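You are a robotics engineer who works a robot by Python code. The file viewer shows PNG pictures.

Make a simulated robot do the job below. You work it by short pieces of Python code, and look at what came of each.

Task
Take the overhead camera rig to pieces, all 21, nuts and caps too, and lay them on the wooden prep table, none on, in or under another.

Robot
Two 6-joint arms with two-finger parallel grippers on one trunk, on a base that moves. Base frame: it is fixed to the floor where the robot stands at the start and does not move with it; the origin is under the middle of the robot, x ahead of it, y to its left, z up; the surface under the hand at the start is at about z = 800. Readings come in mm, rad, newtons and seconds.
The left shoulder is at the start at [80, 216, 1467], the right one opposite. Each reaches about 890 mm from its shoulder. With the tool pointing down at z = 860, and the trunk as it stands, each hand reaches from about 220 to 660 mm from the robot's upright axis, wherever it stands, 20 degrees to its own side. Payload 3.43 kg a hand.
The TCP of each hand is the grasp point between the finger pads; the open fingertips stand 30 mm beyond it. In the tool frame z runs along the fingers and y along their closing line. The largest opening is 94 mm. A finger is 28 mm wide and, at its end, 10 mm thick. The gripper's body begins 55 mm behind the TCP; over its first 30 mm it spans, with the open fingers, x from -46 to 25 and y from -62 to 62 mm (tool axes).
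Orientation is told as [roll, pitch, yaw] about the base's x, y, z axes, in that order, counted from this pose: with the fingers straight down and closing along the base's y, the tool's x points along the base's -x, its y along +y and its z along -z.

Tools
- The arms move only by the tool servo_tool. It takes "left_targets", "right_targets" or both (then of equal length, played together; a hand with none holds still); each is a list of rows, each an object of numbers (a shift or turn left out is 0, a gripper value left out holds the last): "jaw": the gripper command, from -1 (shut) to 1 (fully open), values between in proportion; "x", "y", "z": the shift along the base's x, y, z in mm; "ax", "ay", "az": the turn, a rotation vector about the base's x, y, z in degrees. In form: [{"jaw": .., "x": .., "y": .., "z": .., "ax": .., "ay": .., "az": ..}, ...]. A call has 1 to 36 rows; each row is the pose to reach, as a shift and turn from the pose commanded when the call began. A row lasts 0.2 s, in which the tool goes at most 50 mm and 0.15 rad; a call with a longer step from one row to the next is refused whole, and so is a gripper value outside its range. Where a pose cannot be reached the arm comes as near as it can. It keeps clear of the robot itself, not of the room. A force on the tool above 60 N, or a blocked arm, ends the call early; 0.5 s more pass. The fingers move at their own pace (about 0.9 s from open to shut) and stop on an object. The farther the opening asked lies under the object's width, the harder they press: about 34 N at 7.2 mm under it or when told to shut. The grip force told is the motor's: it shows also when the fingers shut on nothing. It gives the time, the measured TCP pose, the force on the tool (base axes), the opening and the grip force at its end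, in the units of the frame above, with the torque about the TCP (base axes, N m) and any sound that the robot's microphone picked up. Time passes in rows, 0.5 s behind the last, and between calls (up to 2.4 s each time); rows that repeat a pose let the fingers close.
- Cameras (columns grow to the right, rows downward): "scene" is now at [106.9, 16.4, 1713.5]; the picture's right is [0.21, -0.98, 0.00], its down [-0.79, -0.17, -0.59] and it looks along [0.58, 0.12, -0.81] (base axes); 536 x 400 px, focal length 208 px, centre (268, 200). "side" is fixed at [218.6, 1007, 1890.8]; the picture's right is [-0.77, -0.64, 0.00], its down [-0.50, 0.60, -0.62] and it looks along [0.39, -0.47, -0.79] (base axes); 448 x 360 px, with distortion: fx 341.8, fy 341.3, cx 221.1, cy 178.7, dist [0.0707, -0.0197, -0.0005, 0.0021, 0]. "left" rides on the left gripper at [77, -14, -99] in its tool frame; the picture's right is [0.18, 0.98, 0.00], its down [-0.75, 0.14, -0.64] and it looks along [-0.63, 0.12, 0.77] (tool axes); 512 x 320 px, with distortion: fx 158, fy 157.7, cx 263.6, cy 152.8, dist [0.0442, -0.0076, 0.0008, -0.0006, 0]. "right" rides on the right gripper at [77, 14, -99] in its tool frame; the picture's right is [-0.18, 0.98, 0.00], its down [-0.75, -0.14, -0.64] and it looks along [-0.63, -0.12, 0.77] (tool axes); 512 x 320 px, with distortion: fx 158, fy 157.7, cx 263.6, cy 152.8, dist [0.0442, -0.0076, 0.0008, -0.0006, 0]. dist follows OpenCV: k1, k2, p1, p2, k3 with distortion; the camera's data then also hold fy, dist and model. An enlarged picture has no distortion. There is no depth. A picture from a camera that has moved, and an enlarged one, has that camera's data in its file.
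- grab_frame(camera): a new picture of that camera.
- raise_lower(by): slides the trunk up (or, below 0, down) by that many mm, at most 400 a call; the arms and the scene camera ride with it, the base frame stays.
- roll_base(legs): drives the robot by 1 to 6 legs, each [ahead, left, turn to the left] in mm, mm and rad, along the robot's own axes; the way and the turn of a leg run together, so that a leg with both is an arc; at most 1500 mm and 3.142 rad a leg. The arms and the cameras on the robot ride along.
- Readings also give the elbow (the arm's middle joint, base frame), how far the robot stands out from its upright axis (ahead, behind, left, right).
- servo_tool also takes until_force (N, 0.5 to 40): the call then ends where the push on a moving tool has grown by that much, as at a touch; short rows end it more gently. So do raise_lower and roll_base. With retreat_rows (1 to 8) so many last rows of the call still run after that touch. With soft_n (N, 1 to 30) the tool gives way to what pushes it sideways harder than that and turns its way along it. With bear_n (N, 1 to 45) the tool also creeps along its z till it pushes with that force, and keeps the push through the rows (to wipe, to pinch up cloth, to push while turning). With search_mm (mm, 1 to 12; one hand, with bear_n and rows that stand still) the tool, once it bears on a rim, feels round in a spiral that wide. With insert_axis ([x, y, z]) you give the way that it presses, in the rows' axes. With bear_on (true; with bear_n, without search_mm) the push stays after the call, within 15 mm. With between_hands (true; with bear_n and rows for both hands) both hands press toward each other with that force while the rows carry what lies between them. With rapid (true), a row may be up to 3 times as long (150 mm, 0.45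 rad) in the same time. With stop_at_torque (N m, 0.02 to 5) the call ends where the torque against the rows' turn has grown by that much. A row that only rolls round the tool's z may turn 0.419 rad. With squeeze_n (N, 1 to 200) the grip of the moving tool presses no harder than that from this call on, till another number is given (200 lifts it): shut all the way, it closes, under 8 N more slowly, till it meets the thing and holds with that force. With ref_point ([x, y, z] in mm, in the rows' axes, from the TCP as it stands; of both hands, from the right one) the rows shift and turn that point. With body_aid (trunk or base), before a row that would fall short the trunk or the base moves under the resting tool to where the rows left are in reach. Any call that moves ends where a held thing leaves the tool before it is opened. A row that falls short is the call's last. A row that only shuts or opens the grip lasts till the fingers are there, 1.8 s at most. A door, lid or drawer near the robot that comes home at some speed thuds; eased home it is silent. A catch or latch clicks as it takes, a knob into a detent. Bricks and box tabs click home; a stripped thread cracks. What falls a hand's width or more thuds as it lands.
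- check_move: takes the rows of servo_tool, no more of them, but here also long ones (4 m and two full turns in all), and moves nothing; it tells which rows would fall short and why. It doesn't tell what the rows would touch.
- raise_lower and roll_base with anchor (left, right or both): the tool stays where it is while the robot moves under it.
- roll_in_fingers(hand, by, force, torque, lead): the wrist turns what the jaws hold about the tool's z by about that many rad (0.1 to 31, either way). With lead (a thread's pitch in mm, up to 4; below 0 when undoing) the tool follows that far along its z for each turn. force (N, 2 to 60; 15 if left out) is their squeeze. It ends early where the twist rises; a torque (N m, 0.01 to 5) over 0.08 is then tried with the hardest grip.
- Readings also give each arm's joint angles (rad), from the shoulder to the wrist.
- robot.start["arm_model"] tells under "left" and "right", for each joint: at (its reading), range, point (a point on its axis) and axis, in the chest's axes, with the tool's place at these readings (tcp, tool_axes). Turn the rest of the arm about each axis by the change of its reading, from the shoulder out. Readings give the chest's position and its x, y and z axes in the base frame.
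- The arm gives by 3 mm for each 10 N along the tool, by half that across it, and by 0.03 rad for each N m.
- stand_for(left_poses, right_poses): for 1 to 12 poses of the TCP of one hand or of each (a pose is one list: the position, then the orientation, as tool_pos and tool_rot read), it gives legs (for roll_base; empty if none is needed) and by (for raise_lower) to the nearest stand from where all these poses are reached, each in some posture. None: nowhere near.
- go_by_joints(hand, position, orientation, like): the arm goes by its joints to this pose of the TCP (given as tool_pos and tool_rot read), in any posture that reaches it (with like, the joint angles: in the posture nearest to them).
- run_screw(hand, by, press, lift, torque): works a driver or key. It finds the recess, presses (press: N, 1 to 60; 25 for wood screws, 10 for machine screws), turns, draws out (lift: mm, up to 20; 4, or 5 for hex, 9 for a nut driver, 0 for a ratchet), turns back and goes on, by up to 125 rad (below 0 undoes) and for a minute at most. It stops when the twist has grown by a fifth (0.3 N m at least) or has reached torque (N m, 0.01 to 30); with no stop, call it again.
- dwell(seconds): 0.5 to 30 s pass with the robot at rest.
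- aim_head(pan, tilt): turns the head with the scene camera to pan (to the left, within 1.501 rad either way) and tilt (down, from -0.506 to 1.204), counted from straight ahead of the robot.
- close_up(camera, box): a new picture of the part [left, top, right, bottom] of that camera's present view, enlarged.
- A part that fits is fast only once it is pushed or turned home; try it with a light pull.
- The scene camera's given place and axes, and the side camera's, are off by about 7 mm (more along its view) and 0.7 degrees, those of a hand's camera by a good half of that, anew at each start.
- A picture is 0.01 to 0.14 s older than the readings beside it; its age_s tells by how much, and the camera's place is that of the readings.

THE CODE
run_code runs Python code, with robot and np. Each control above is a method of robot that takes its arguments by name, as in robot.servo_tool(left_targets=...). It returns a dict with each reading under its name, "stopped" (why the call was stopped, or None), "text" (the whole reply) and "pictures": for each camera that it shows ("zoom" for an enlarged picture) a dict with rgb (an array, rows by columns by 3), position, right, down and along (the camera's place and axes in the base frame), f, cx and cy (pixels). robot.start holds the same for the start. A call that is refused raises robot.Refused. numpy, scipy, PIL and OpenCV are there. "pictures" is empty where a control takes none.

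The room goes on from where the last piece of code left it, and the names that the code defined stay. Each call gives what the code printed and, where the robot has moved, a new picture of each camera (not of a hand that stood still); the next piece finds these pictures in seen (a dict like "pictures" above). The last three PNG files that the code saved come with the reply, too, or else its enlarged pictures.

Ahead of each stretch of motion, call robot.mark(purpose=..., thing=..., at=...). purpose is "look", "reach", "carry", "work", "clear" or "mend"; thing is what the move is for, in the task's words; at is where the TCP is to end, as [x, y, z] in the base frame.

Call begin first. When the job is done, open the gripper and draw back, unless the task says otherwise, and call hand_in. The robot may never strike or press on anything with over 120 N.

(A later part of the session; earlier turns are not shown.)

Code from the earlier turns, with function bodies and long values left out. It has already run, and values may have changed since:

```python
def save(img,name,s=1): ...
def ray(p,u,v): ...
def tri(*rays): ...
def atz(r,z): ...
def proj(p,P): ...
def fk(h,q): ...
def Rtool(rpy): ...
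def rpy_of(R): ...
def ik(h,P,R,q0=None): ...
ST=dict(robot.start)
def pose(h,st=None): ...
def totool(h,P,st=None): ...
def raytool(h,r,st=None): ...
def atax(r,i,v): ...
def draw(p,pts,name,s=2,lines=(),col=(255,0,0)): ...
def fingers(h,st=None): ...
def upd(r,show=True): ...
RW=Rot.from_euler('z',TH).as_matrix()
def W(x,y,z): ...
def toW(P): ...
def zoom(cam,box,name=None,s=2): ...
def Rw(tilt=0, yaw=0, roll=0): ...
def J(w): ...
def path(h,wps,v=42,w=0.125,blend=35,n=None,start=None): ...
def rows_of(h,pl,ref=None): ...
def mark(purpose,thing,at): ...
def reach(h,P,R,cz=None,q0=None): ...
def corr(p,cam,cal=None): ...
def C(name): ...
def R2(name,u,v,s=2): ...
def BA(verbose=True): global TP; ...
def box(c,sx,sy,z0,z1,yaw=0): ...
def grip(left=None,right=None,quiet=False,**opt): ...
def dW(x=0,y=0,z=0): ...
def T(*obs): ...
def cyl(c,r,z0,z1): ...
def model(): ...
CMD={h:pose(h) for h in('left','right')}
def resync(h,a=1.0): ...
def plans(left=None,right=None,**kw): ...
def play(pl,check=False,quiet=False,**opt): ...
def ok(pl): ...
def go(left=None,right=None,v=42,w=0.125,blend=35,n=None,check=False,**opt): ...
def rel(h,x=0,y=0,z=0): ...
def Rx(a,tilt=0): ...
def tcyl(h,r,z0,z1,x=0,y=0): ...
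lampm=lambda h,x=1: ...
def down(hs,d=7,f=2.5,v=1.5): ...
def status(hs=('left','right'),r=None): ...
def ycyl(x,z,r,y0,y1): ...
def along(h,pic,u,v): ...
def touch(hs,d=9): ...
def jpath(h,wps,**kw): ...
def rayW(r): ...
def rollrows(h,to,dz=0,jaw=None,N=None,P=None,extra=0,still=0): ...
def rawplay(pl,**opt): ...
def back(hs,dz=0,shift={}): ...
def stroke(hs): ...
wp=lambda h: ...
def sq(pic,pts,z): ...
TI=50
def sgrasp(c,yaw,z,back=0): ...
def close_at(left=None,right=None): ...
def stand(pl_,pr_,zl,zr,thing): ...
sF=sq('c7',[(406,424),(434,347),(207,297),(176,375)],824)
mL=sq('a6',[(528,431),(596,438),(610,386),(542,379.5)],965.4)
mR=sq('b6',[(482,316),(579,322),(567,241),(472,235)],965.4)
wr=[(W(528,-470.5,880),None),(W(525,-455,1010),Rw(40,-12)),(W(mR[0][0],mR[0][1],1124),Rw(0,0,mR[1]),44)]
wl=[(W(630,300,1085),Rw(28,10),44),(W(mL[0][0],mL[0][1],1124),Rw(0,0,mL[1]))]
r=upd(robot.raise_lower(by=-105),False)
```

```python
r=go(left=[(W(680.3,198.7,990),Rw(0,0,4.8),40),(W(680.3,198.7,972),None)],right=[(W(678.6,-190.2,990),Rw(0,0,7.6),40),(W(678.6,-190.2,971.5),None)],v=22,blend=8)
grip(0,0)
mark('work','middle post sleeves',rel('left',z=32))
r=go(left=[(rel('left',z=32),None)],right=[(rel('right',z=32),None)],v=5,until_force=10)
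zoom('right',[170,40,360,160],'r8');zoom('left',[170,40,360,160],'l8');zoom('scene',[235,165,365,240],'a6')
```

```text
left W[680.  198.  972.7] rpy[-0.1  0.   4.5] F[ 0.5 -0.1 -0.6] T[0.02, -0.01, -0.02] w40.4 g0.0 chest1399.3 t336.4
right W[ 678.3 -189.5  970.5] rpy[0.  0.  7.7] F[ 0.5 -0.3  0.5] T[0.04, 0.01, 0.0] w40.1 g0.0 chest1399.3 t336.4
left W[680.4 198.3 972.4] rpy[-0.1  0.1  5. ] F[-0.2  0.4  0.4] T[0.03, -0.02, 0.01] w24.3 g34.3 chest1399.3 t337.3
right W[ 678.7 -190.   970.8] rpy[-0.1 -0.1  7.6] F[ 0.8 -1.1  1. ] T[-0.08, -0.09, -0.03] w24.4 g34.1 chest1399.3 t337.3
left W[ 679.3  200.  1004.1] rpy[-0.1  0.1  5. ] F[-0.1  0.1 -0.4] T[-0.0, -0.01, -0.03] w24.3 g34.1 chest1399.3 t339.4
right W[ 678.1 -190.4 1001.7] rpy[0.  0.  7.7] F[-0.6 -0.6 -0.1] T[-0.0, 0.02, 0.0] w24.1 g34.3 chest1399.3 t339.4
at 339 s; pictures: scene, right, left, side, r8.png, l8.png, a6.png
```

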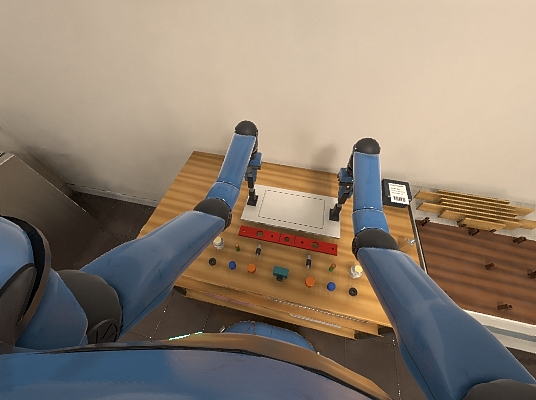

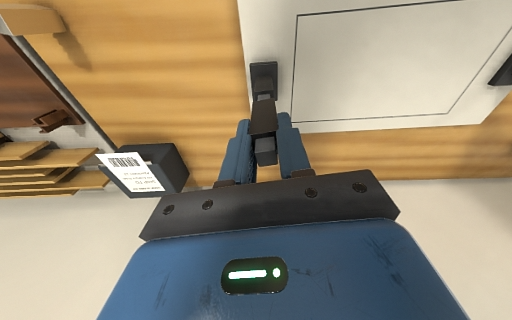

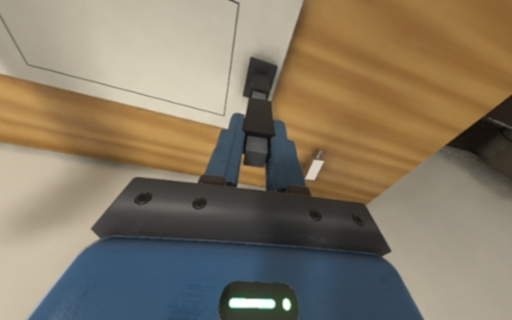

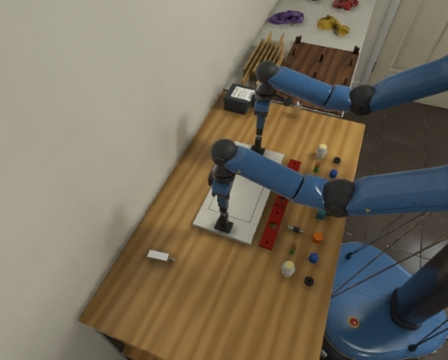

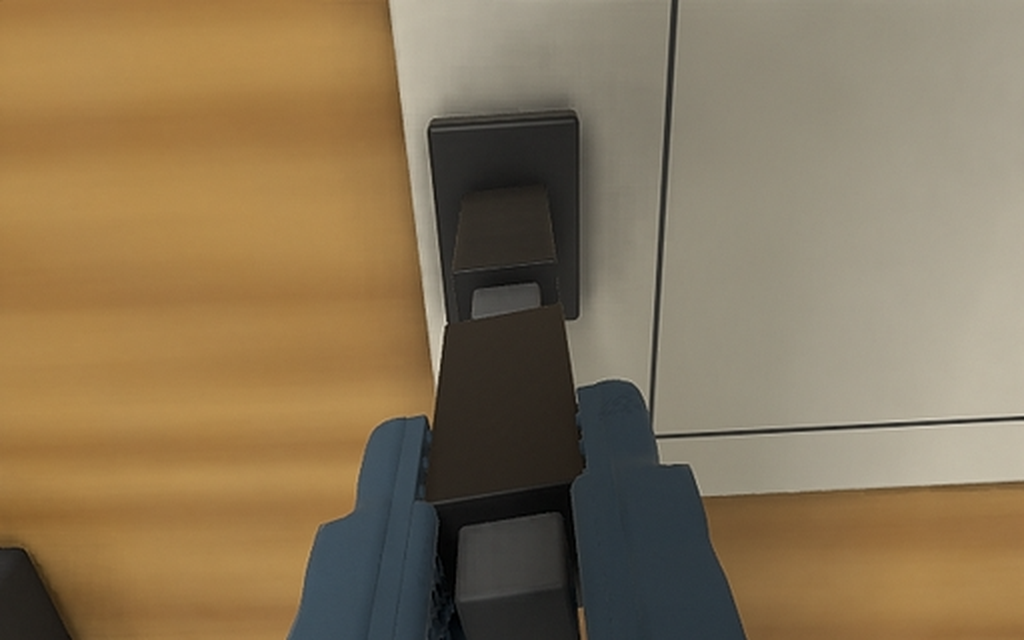

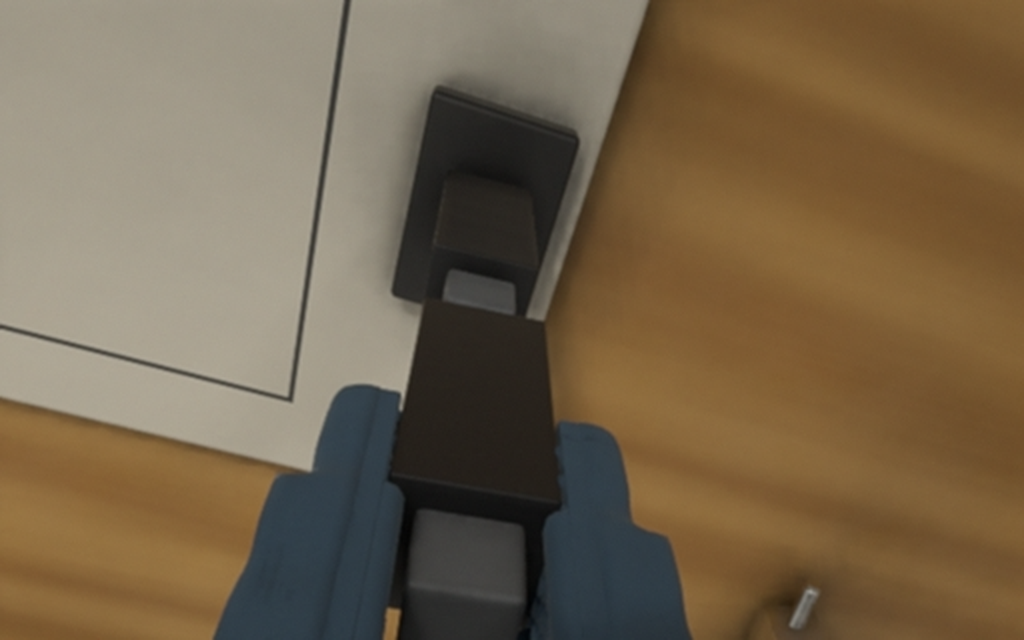

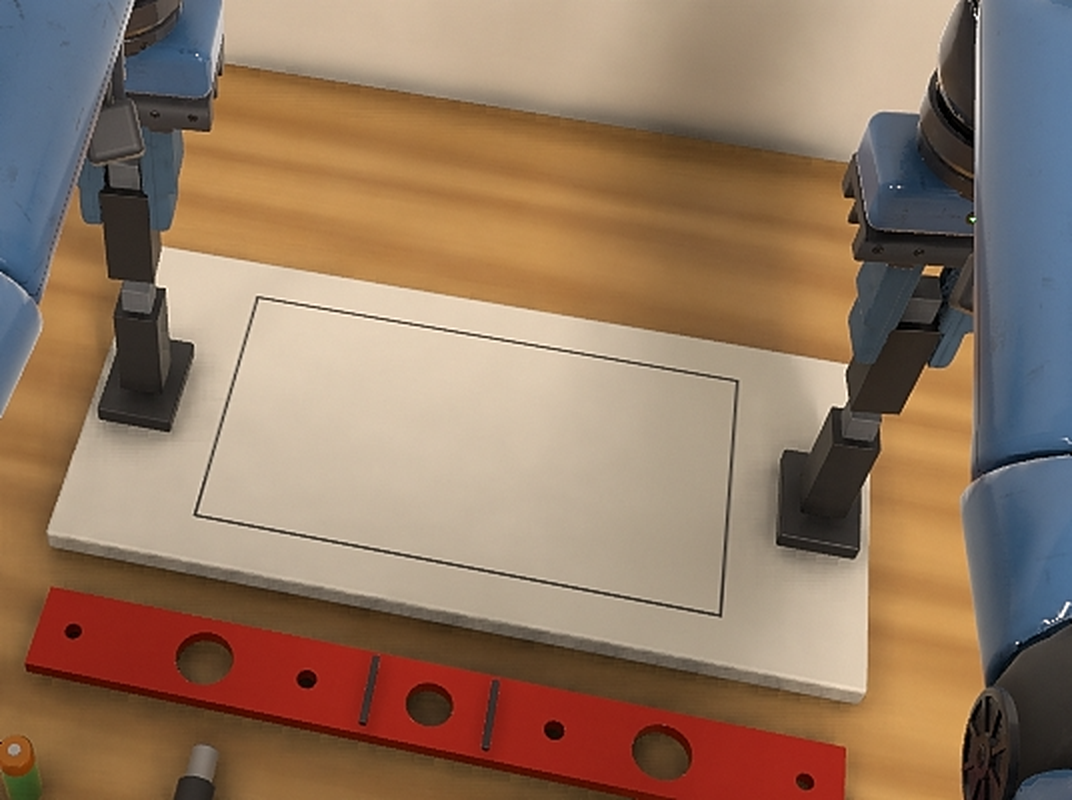

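```python
mark('carry','middle post sleeves',W(520,470,874))
r=go(left=[(W(660,245,1006),None),(W(520,470,960),Rw(0,0,5)),(W(520,470,879),None)],right=[(W(655,-235,1005),None),(W(470,-420,960),Rw(0,0,0)),(W(470,-420,878),None)],v=30,blend=[20,30,0])
assert not r['stopped']
assert touch(['left','right'])
zoom('scene',[232,180,277,215],'a6');zoom('scene',[315,192,360,227],'b6')
mark('clear','middle post sleeves',rel('left',z=70))
grip(42,42)
```

```text
left W[541.5 433.6 968.9] rpy[0.3 0.  5. ] F[ 0.1 -0.3 -0.9] T[0.03, -0.01, 0.0] w24.3 g33.7 chest1399.3 t342.5
right W[ 502.3 -384.4  967.9] rpy[-0.2 -0.2  1.5] F[ 0.6 -0.4 -1.1] T[-0.03, 0.02, -0.01] w24.1 g34.7 chest1399.3 t342.5
  >> ['right hand out of reach, approached as far as the arm can: row 10 (row 10: joint 5 at its end (1 is at the shoulder); short by 10.0 mm and 0.0 rad)']
left W[542.3 433.4 958. ] rpy[0.3 0.  5. ] F[ 0.6 -0.5 -0.6] T[-0.01, 0.03, 0.01] w24.3 g34.7 chest1399.3 t344.2
right W[ 505.3 -385.3  957.5] rpy[-0.2 -0.2  1.5] F[-0.3  0.3 -0.8] T[0.02, -0.01, 0.0] w24.1 g34.4 chest1399.3 t344.2
Traceback (most recent call last):
  File "code75", line 5, in <module>
    assert touch(['left','right'])
           ~~~~~^^^^^^^^^^^^^^^^^^
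AssertionError
at 344 s; pictures: scene, right, left, side
```

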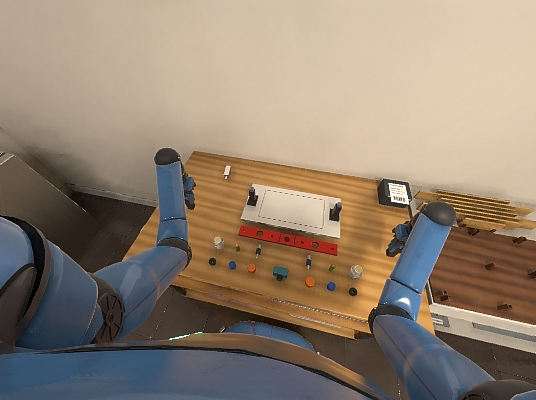

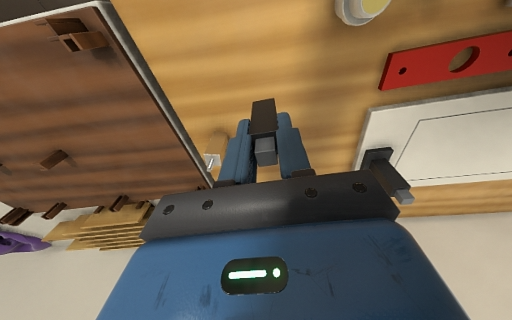

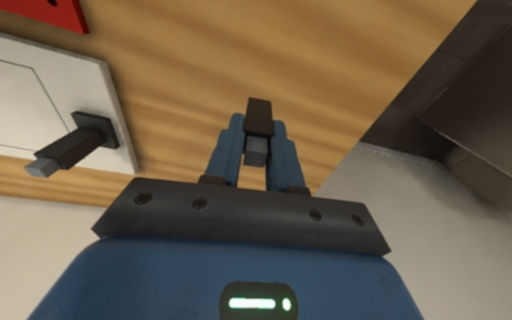

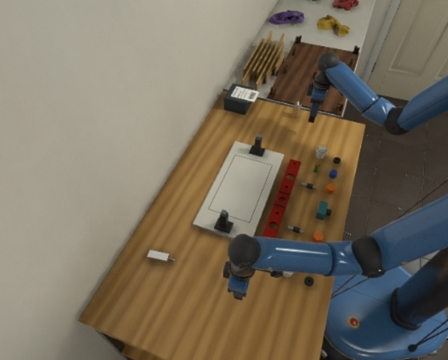

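```python
def fine(r): return not r['stopped'] and 'out of reach' not in r['text']
resync('left');resync('right')
r=go(left=[(W(525,465,915),Rw(0,0,5)),(W(525,465,879),None)],right=[(W(497,-408,915),Rw(0,0,0)),(W(497,-408,878),None)],v=22,blend=18)
assert fine(r)
assert touch(['left','right'])
zoom('scene',[232,180,277,215],'a6');zoom('scene',[315,192,360,227],'b6')
mark('clear','middle post sleeves',rel('left',z=60))
grip(42,42)
```

```text
left W[523.9 469.  880.5] rpy[-0.5  0.1  5.1] F[-0.   0.2 -0.2] T[0.01, 0.02, 0.02] w24.3 g34.2 chest1399.3 t346.0
right W[ 497.1 -407.3  877.7] rpy[-0.1 -0.1  0.2] F[ 0.1 -0.4 -1.1] T[-0.02, -0.02, 0.03] w24.1 g33.7 chest1399.3 t346.0
left W[524.3 467.  874. ] rpy[-0.5  0.2  5.1] F[-0.6  0.2  0.6] T[0.01, -0.0, -0.02] w24.3 g34.5 chest1399.3 t347.6
right W[ 496.7 -409.1  874.2] rpy[-0.1 -0.1  0.2] F[-0.  -0.4 -0.7] T[-0.01, 0.01, 0.0] w24.1 g33.8 chest1399.3 t347.6
  >> ["stopped in row 6 (left hand): the force on the tool changed by as much as was asked; the commanded pose now lies on the row's line, as far along as the tool got"]
right W[ 495.6 -409.9  872.2] rpy[-0.1 -0.1  0.2] F[-0.3  0.4 -0.7] T[0.01, -0.03, -0.02] w24.1 g33.5 chest1399.3 t348.7
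  >> ["stopped in row 3 (right hand): the force on the tool changed by as much as was asked; the commanded pose now lies on the row's line, as far along as the tool got"]
left W[524.6 467.1 873.5] rpy[-0.5  0.2  5.1] F[ 0.1 -0.3 -0.7] T[-0.0, -0.01, -0.03] w42.4 g0.1 chest1399.3 t349.4
right W[ 495.8 -408.3  871.7] rpy[-0.1 -0.1  0.2] F[ 0.6  0.2 -0.7] T[0.01, -0.01, -0.01] w42.3 g0.0 chest1399.3 t349.4
at 349 s; pictures: scene, right, left, side, a6.png, b6.png
```

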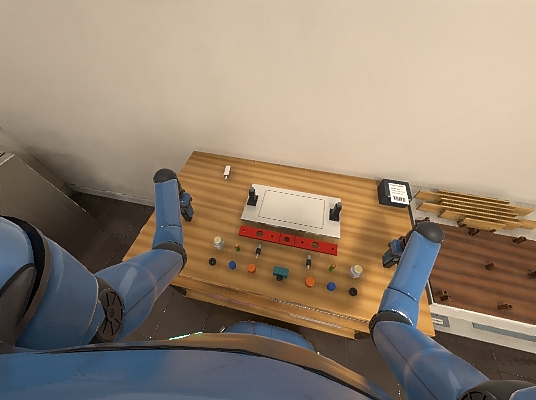

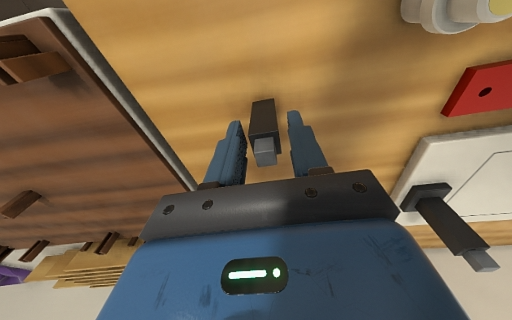

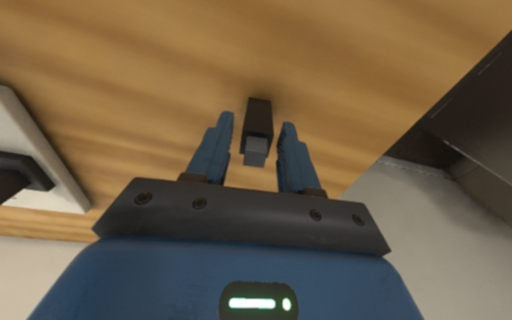

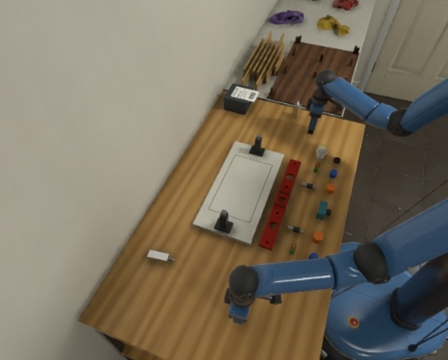

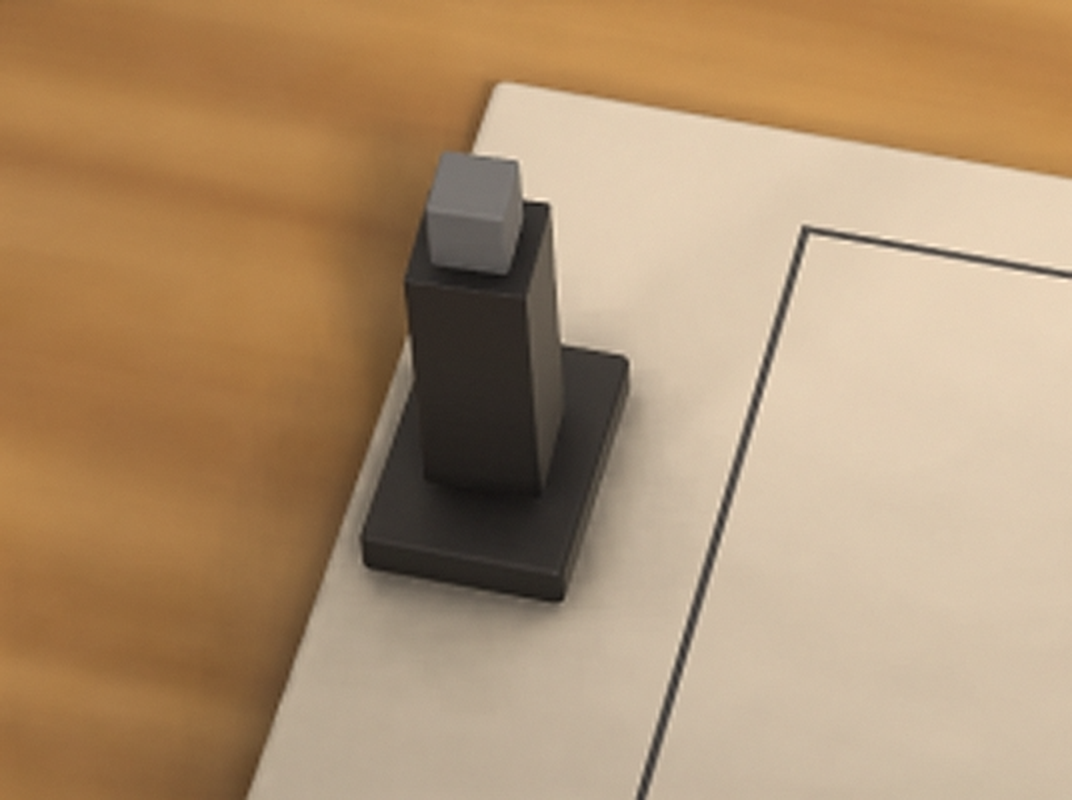

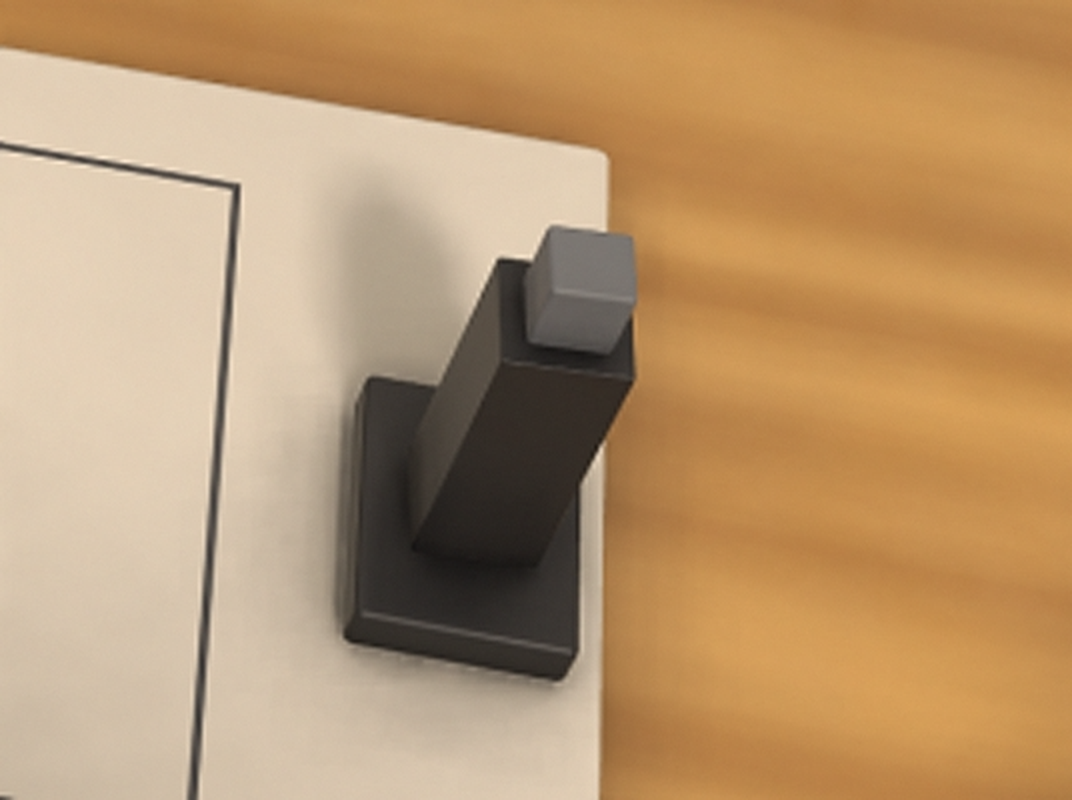

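```python
bL=sq('a6',[(405,282),(526,295),(552,205),(431,192)],897.5); bR=sq('b6',[(500,361),(634,379),(630,276),(497,259)],897.5); print(bL,bR)
cl=(bL[0][0]+1,bL[0][1]); cr=(bR[0][0]+.3,bR[0][1]-.6)
wl=[(rel('left',z=62),None),(W(*cl,968),Rw(0,0,bL[1]),42),(W(*cl,904),None)]
wr=[(rel('right',z=60),None),(W(*cr,968),Rw(0,0,bR[1]),42),(W(*cr,904.5),None)]
jpath('left',wl);jpath('right',wr)
mark('reach','lowest post sleeves',wl[-1][0])
r=go(left=wl,right=wr,v=36,blend=[12,14,0]); assert fine(r)
zoom('right',[170,50,360,180],'r8');draw(C('r8'),[],'r8.png',lines=box(bR[0],24,24,829.5,897.5,bR[1]))
zoom('left',[170,50,360,180],'l8');draw(C('l8'),[],'l8.png',lines=box(bL[0],24,24,829.5,897.5,bL[1]))
```

```text
(array([678.8, 198.6, 897.5]), np.float64(3.4413180538750616), np.float64(23.440411872724376), np.float64(24.48902918550732)) (array([ 678.1, -189.8,  897.5]), np.float64(2.813616681320699), np.float64(23.97897233410088), np.float64(24.835615306624444))
max step [0.08, 0.07, 0.0, 0.14, 0.0, 0.11, 0.08, 0.0] end [-0.03, 0.81, 0.0, 0.67, 0.0, -1.48, 0.09, 0.0]
max step [0.08, 0.09, 0.0, 0.15, 0.0, 0.1, 0.07, 0.0] end [-0.04, 0.8, 0.0, 0.68, -0.0, -1.48, -0.01, 0.0]
left W[681.5 198.6 902.8] rpy[0.1 0.3 3.4] F[ 0.4  0.4 -0.3] T[0.0, -0.02, 0.05] w42.4 g0.1 chest1399.3 t352.8
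right W[ 680.5 -186.2  905.8] rpy[ 0.3 -0.2  2.4] F[-0.  -0.1 -0.5] T[0.0, 0.01, 0.01] w42.3 g0.1 chest1399.3 t352.8
at 353 s; pictures: scene, right, left, side, r8.png, l8.png
```

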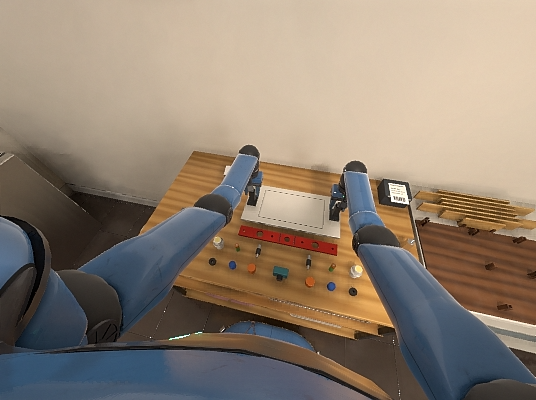

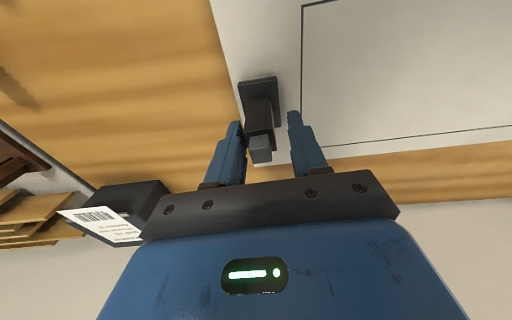

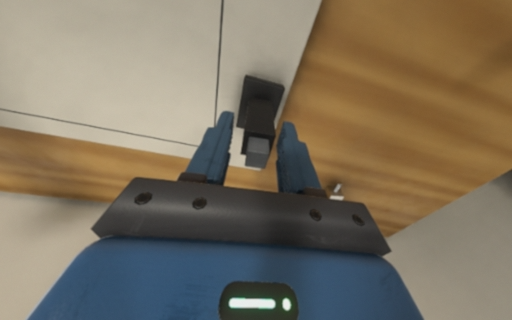

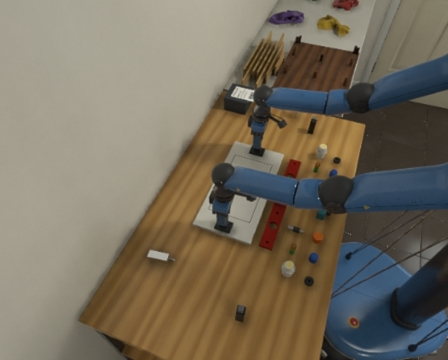

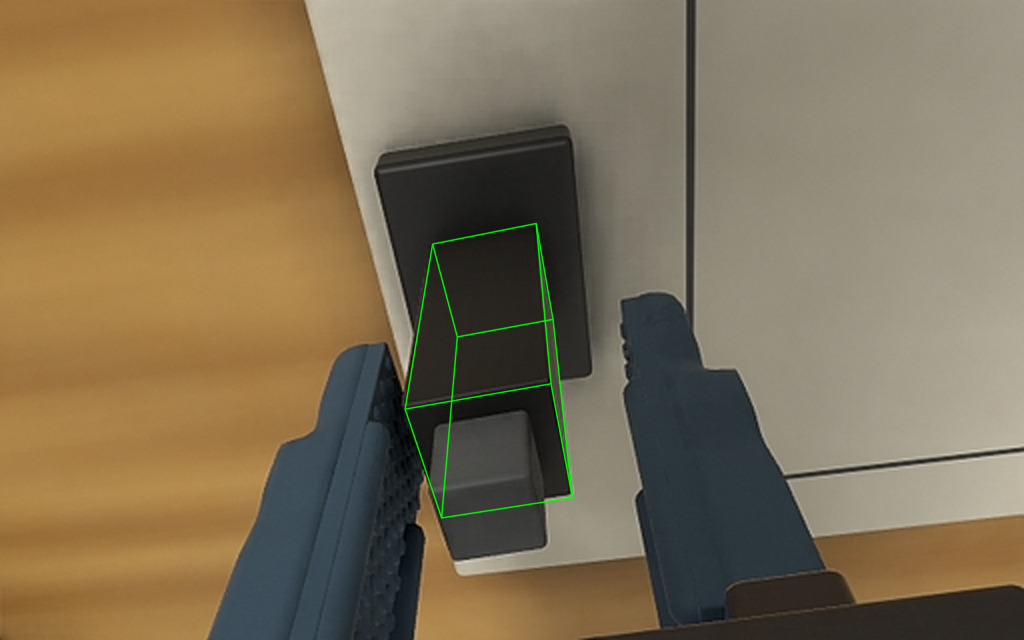

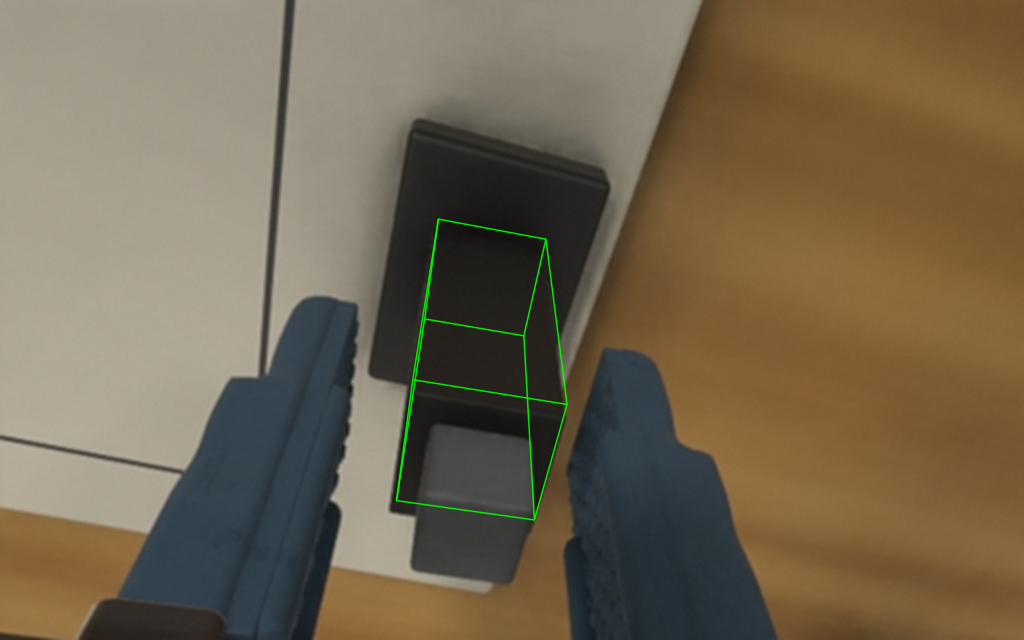

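```python
r=close_at(rel('left',-1,-0.5,1.8),rel('right',-2.5,-3.7,-1))
mark('work','lowest post sleeves',rel('left',z=36))
r=go(left=[(rel('left',z=36),None)],right=[(rel('right',z=36),None)],v=5,until_force=10)
zoom('right',[170,40,360,160],'r8');zoom('left',[170,40,360,160],'l8');zoom('scene',[235,165,365,240],'a6')
```

```text
left W[680.1 199.9 905.4] rpy[ 0.3 -0.2  3.5] F[0.2 2.7 0.1] T[0.14, 0.03, -0.04] w24.1 g33.8 chest1400.2 t353.8
right W[ 677.3 -190.9  904.4] rpy[ 0.4 -0.1  2.6] F[-1.1  0.7  1.5] T[0.1, 0.04, -0.02] w23.8 g34.1 chest1400.2 t353.8
left W[678.8 197.7 942.9] rpy[ 0.2 -0.1  3.6] F[ 0.   0.1 -0.7] T[-0.01, 0.01, 0.0] w24.1 g33.9 chest1400.0 t356.2
right W[ 676.4 -191.4  937.9] rpy[ 0.3 -0.2  2.7] F[ 0.4 -0.4  0.3] T[-0.02, -0.03, 0.0] w23.8 g34.2 chest1400.0 t356.2
at 356 s; pictures: scene, right, left, side, r8.png, l8.png, a6.png
```

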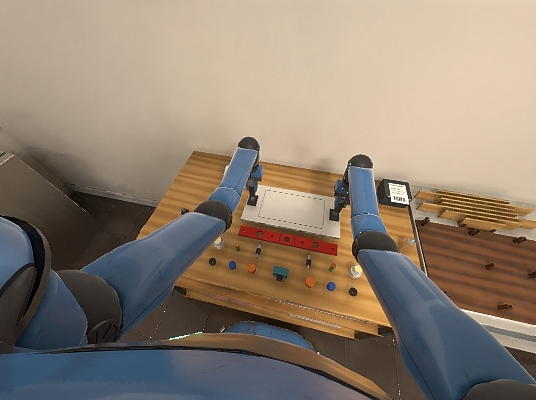

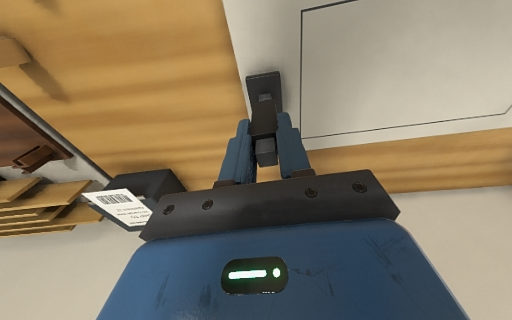

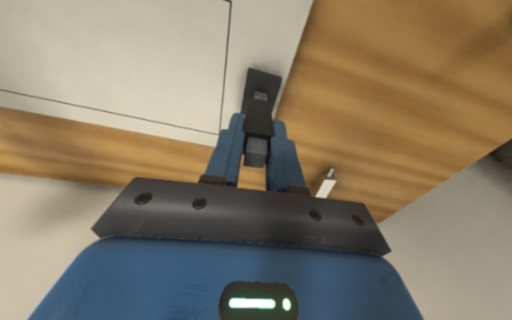

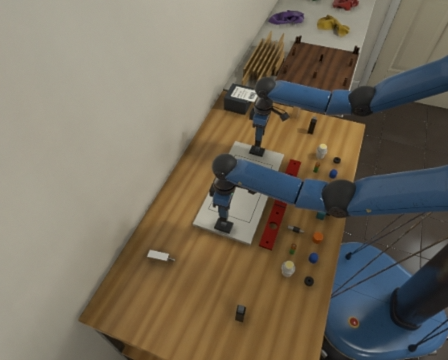

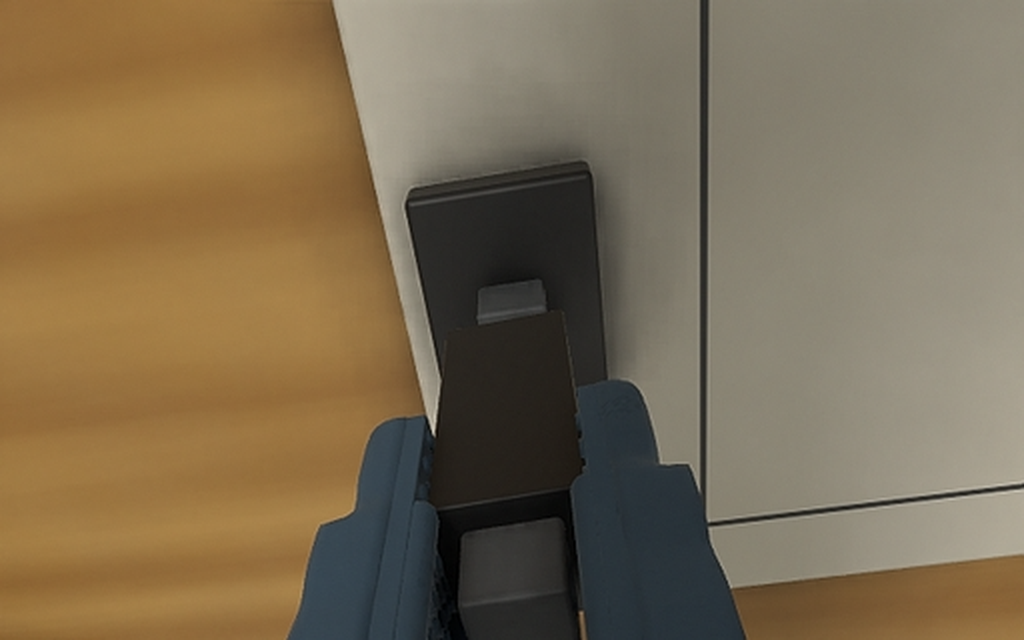

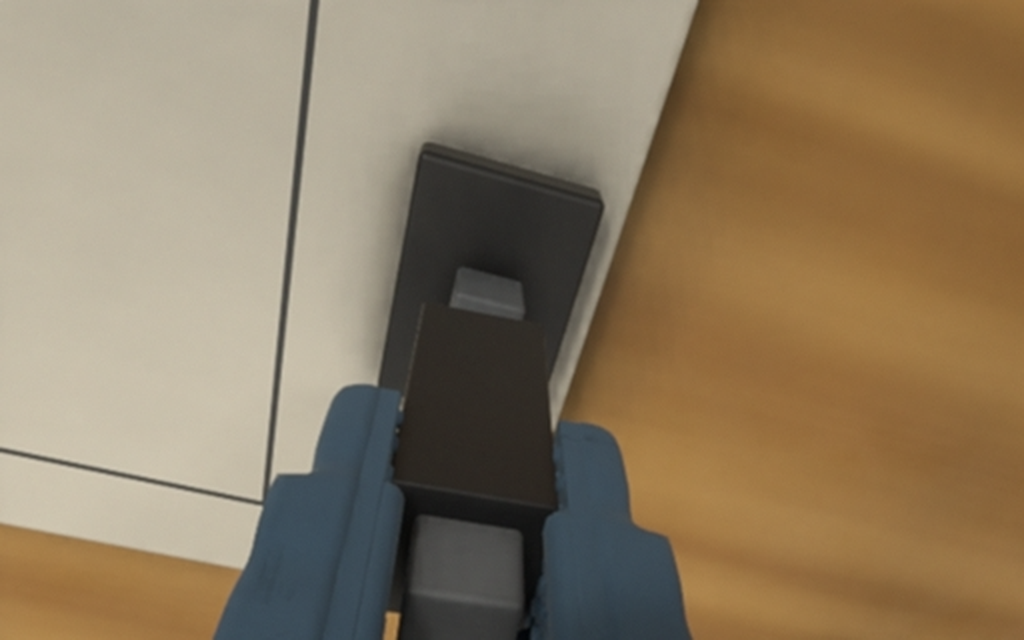

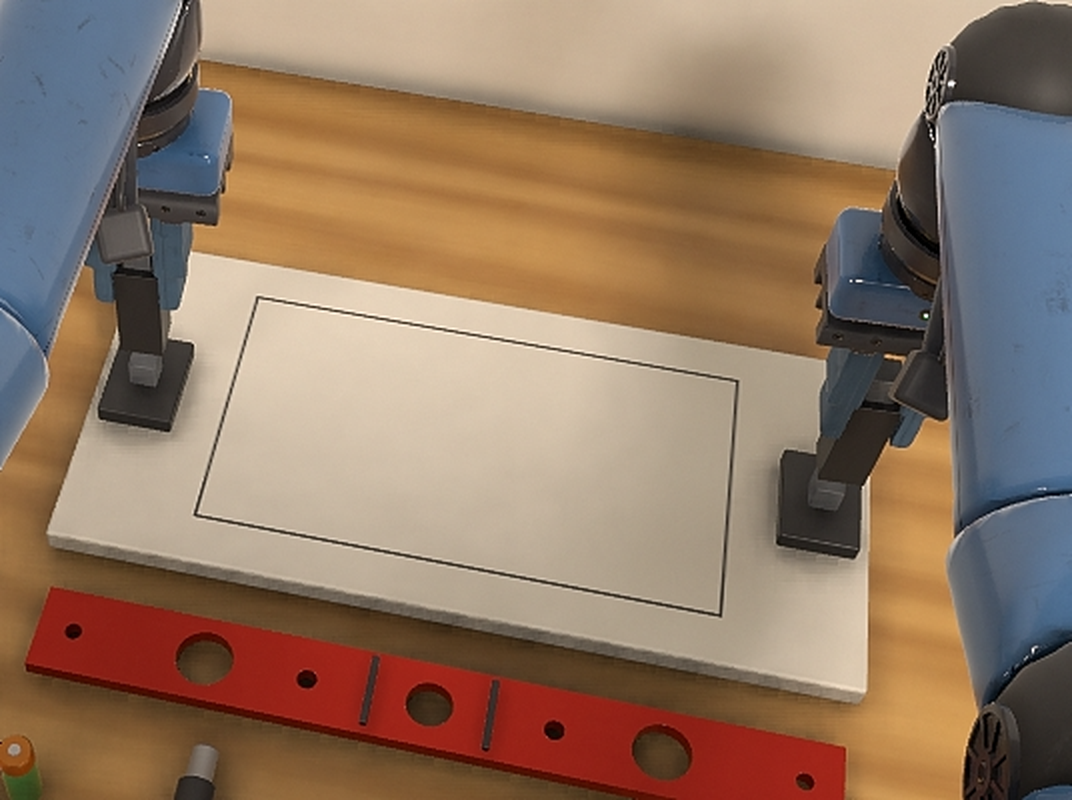

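```python
mark('carry','lowest post sleeves',W(535,355,874))
r=go(left=[(W(660,245,943),None),(W(535,355,925),Rw(0,0,3)),(W(535,355,879.5),None)],right=[(W(660,-235,941),None),(W(580,-320,925),Rw(0,0,0)),(W(580,-320,878.5),None)],v=28,blend=[20,22,0])
assert fine(r)
assert touch(['left','right'])
mark('clear','lowest post sleeves',rel('left',z=60))
grip(42,42)
yawF=8.1; fF=np.array([np.cos(np.radians(yawF)),np.sin(np.radians(yawF))])
for ti in (30,35,40,45):
    t=np.radians(ti); low=30*np.cos(t)+14*np.sin(t); p=np.array([843.6,385.])-fF*(17*np.sin(t)+10)
    print(ti,p,802+low,[(cz,reach('left',W(*p,802+low),Rw(ti,yawF),cz)) for cz in (1300,1260,1220)])
```

```text
left W[535.8 355.9 878.3] rpy[-0.1  0.   3.1] F[-0.3  0.2 -0.4] T[0.01, 0.01, 0.01] w24.1 g34.1 chest1400.0 t358.8
right W[ 579.4 -323.5  878.2] rpy[-0.1  0.2  0.4] F[-0.8  0.4 -0.3] T[0.02, -0.02, 0.02] w23.8 g33.8 chest1400.0 t358.8
left W[534.9 354.  875.8] rpy[-0.1  0.   3.1] F[-0.7  0.2 -0.9] T[-0.02, 0.01, -0.01] w24.1 g33.7 chest1400.0 t360.2
right W[ 580.4 -320.8  874. ] rpy[-0.1  0.2  0.4] F[ 0.4 -0.  -1.8] T[-0.01, -0.02, 0.01] w23.8 g34.7 chest1400.0 t360.2
  >> ["stopped in row 5 (right hand): the force on the tool changed by as much as was asked; the commanded pose now lies on the row's line, as far along as the tool got"]
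left W[535.2 354.4 875.7] rpy[-0.1  0.   3.1] F[-0.2  0.5 -0.9] T[0.03, 0.01, 0.01] w24.1 g33.7 chest1400.0 t361.1
  >> ["stopped in row 2 (left hand): the force on the tool changed by as much as was asked; the commanded pose now lies on the row's line, as far along as the tool got"]
left W[535.6 355.3 873.8] rpy[-0.1  0.   3.1] F[0.2 0.3 0.8] T[-0.0, -0.01, -0.01] w42.2 g0.1 chest1400.0 t362.5
right W[ 580.3 -320.9  873.6] rpy[-0.1  0.3  0.3] F[ 0.2 -0.1  0. ] T[-0.0, 0.02, 0.0] w42.3 g0.1 chest1400.0 t362.5
30 [825.3 382.4] 834.9807621135332 [(1300, ([0.23, 1.05, 0.0, 0.22, 0.07, -0.7, -0.13], np.float64(35.0))), (1260, ([0.23, 1.1, 0.0, 0.22, 0.06, -0.77, -0.12], np.float64(20.8))), (1220, ([0.23, 1.16, 0.0, 0.22, 0.06, -0.85, -0.12], np.float64(8.8)))]
35 [824.  382.2] 834.6046314375844 [(1300, ([0.23, 1.03, 0.0, 0.22, 0.09, -0.61, -0.15], np.float64(25.5))), (1260, ([0.23, 1.09, 0.0, 0.22, 0.08, -0.68, -0.14], np.float64(10.4))), (1220, ([0.23, 1.06, 0.0, 0.4, 0.07, -0.85, -0.12], np.float64(0.0)))]
40 [822.9 382.1] 833.9803598291809 [(1300, ([0.24, 1.01, 0.0, 0.22, 0.12, -0.52, -0.18], np.float64(17.4))), (1260, ([0.24, 1.06, 0.0, 0.22, 0.11, -0.59, -0.17], np.float64(1.3))), (1220, ([0.24, 0.93, 0.0, 0.61, 0.08, -0.85, -0.13], np.float64(0.0)))]
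45 [821.8 381.9] 833.1126983722081 [(1300, ([0.24, 0.98, 0.0, 0.22, 0.17, -0.42, -0.22], np.float64(11.0))), (1260, ([0.24, 0.91, 0.0, 0.49, 0.12, -0.62, -0.17], np.float64(0.0))), (1220, ([0.24, 0.86, 0.0, 0.73, 0.1, -0.8, -0.14], np.float64(0.0)))]
at 363 s; pictures: scene, right, left, side
```

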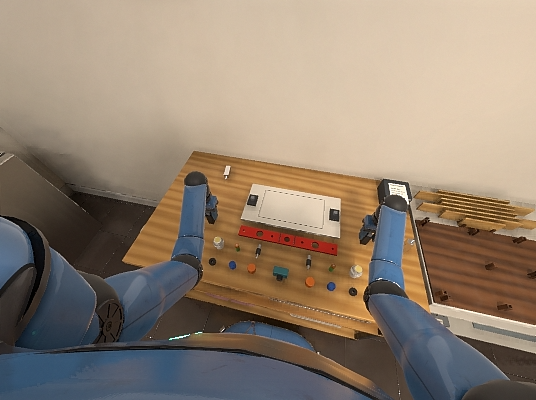

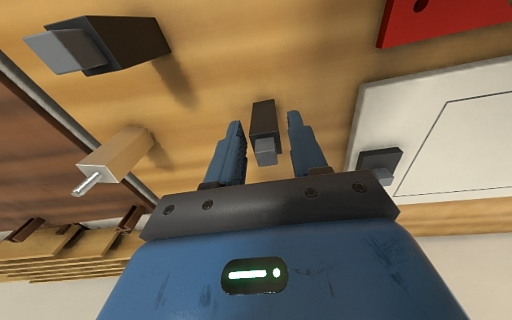

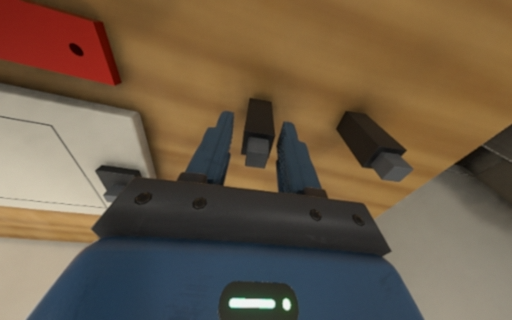

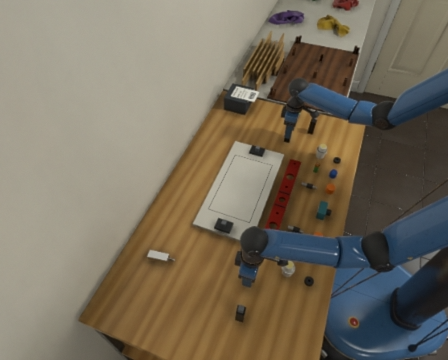

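```python
RF=Rw(38,yawF); pF=np.array([843.6,385.])-fF*17
wl=[(rel('left',z=66),None),(W(*(pF-38*fF),1068),RF,46)]
wr=[(rel('right',z=66),None),(W(580,-290,1175),Rw(50,0),94)]
jpath('left',wl);jpath('right',wr)
q,_=ik('right',np.array([580,-290,1175-1400.]),RW.T@Rw(50,0)); print('elbow after',fk('right',q)[2][3]+[0,0,1215],reach('left',W(*pF,837),RF,1215))
mark('mend','fallen left top post sleeve',W(*pF,837))
r=go(left=wl,right=wr,v=36,blend=[14,0]); assert fine(r)
r=upd(robot.raise_lower(by=-185),False); status(r=r)
for h in CMD: CMD[h]=(CMD[h][0]-[0,0,185],CMD[h][1]); resync(h,.7)
zoom('left',[170,40,360,160],'l8');draw(C('l8'),[],'l8.png',lines=box((843.6,385),68,24,800,824,yawF))
```

```text
max step [0.01, 0.07, 0.0, 0.09, 0.02, 0.12, 0.02, 0.0] end [0.24, 0.8, 0.0, 1.05, 0.07, -1.2, -0.1, 0.0]
max step [0.0, 0.04, 0.0, 0.15, 0.02, 0.1, 0.01, 0.0] end [0.21, 0.3, 0.0, 2.25, 0.16, -1.68, -0.12, 0.0]
elbow after [ 218.8 -245.8  879.9] ([0.24, 0.99, 0.0, 0.54, 0.08, -0.87, -0.12], np.float64(0.0))
left W[ 788.9  376.9 1067. ] rpy[  0.5 -38.    7.6] F[-1.1 -0.7 -0.3] T[0.03, 0.01, 0.02] w46.2 g0.1 chest1400.0 t366.1
right W[ 579.8 -289.2 1174.7] rpy[  0.1 -49.8   0.1] F[ 0.8 -0.8  0.4] T[0.03, 0.02, 0.0] w93.5 g0.1 chest1400.0 t366.1
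left W[788.7 376.5 881.3] rpy[  0.5 -38.    7.6] F[0.3 0.1 0.1] T[0.03, 0.02, -0.01] w46.2 g0.0 chest1216.0 t368.9
right W[ 578.8 -289.2  990.6] rpy[  0.  -49.9   0.1] F[ 0.   0.1 -0.2] T[0.02, 0.03, -0.02] w93.5 g0.1 chest1216.0 t368.9
at 369 s; pictures: scene, right, left, side, l8.png
```

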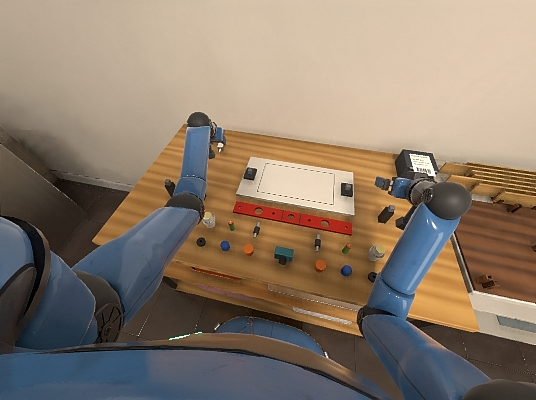

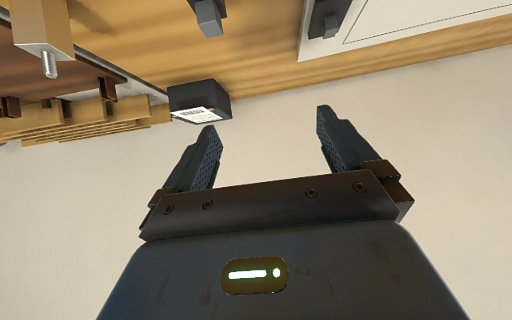

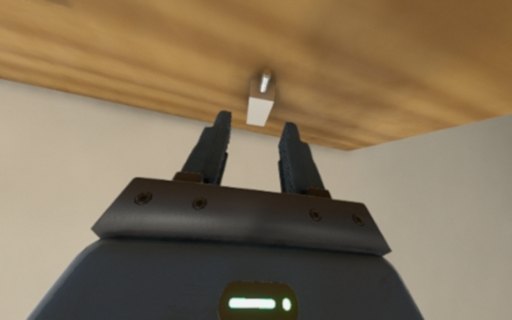

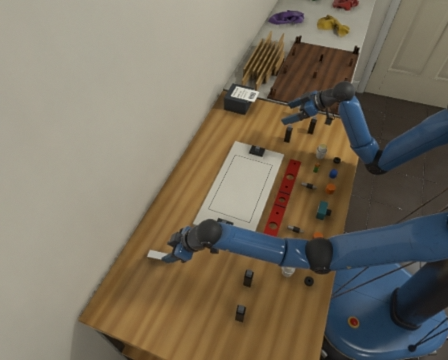

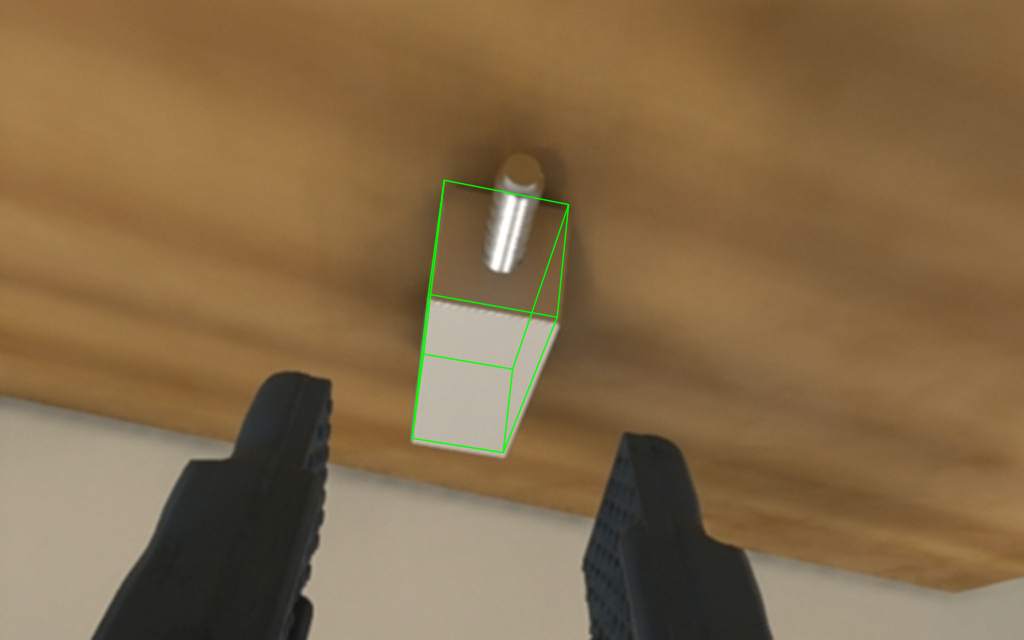

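```python
q,_=ik('left',np.array([765,350,836-1216.]),RW.T@RF); pts=fk('left',q)[2]; print('elbow, wrist',pts[3]+[0,0,1216],pts[5]+[0,0,1216])
mark('mend','fallen left top post sleeve',W(*pF,836))
r=go(left=[(W(*pF,836.3),RF)],v=18); assert fine(r)
grip(left=0); z0=toW(CMD['left'][0])[2]
assert 22<ST['left_gripper_width']<30
mark('mend','fallen left top post sleeve',W(765,350,836))
r=go(left=[(rel('left',z=20),None),(W(765,350,z0+20),None),(W(765,350,z0+4),None)],v=14,blend=10); assert fine(r)
print(touch(['left']))
zoom('left',[170,40,360,160],'l8');zoom('side',[150,215,250,285],'c7')
```

```text
elbow, wrist [329.6 267.6 956.3] [640.  332.2 997.5]
left W[828.4 382.4 837.7] rpy[ -0.2 -38.    8. ] F[0.3 0.4 0.4] T[-0.01, 0.03, 0.0] w46.2 g0.1 chest1215.6 t370.3
left W[828.  384.2 836.5] rpy[ -0.1 -38.    8. ] F[ 1.  -0.   0.4] T[-0.02, 0.01, 0.02] w24.1 g34.1 chest1215.6 t371.5
left W[763.6 351.1 839.7] rpy[ -0.2 -38.    8. ] F[ 0.   0.  -0.3] T[-0.0, -0.01, 0.01] w24.1 g33.6 chest1215.7 t374.0
left W[765.9 350.9 836. ] rpy[ -0.1 -38.    8. ] F[-0.2 -0.  -1.1] T[-0.01, -0.01, -0.01] w24.1 g34.2 chest1215.6 t375.6
  >> ["stopped in row 6 (left hand): the force on the tool changed by as much as was asked; the commanded pose now lies on the row's line, as far along as the tool got"]
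True
at 376 s; pictures: scene, left, side, l8.png, c7.png
```

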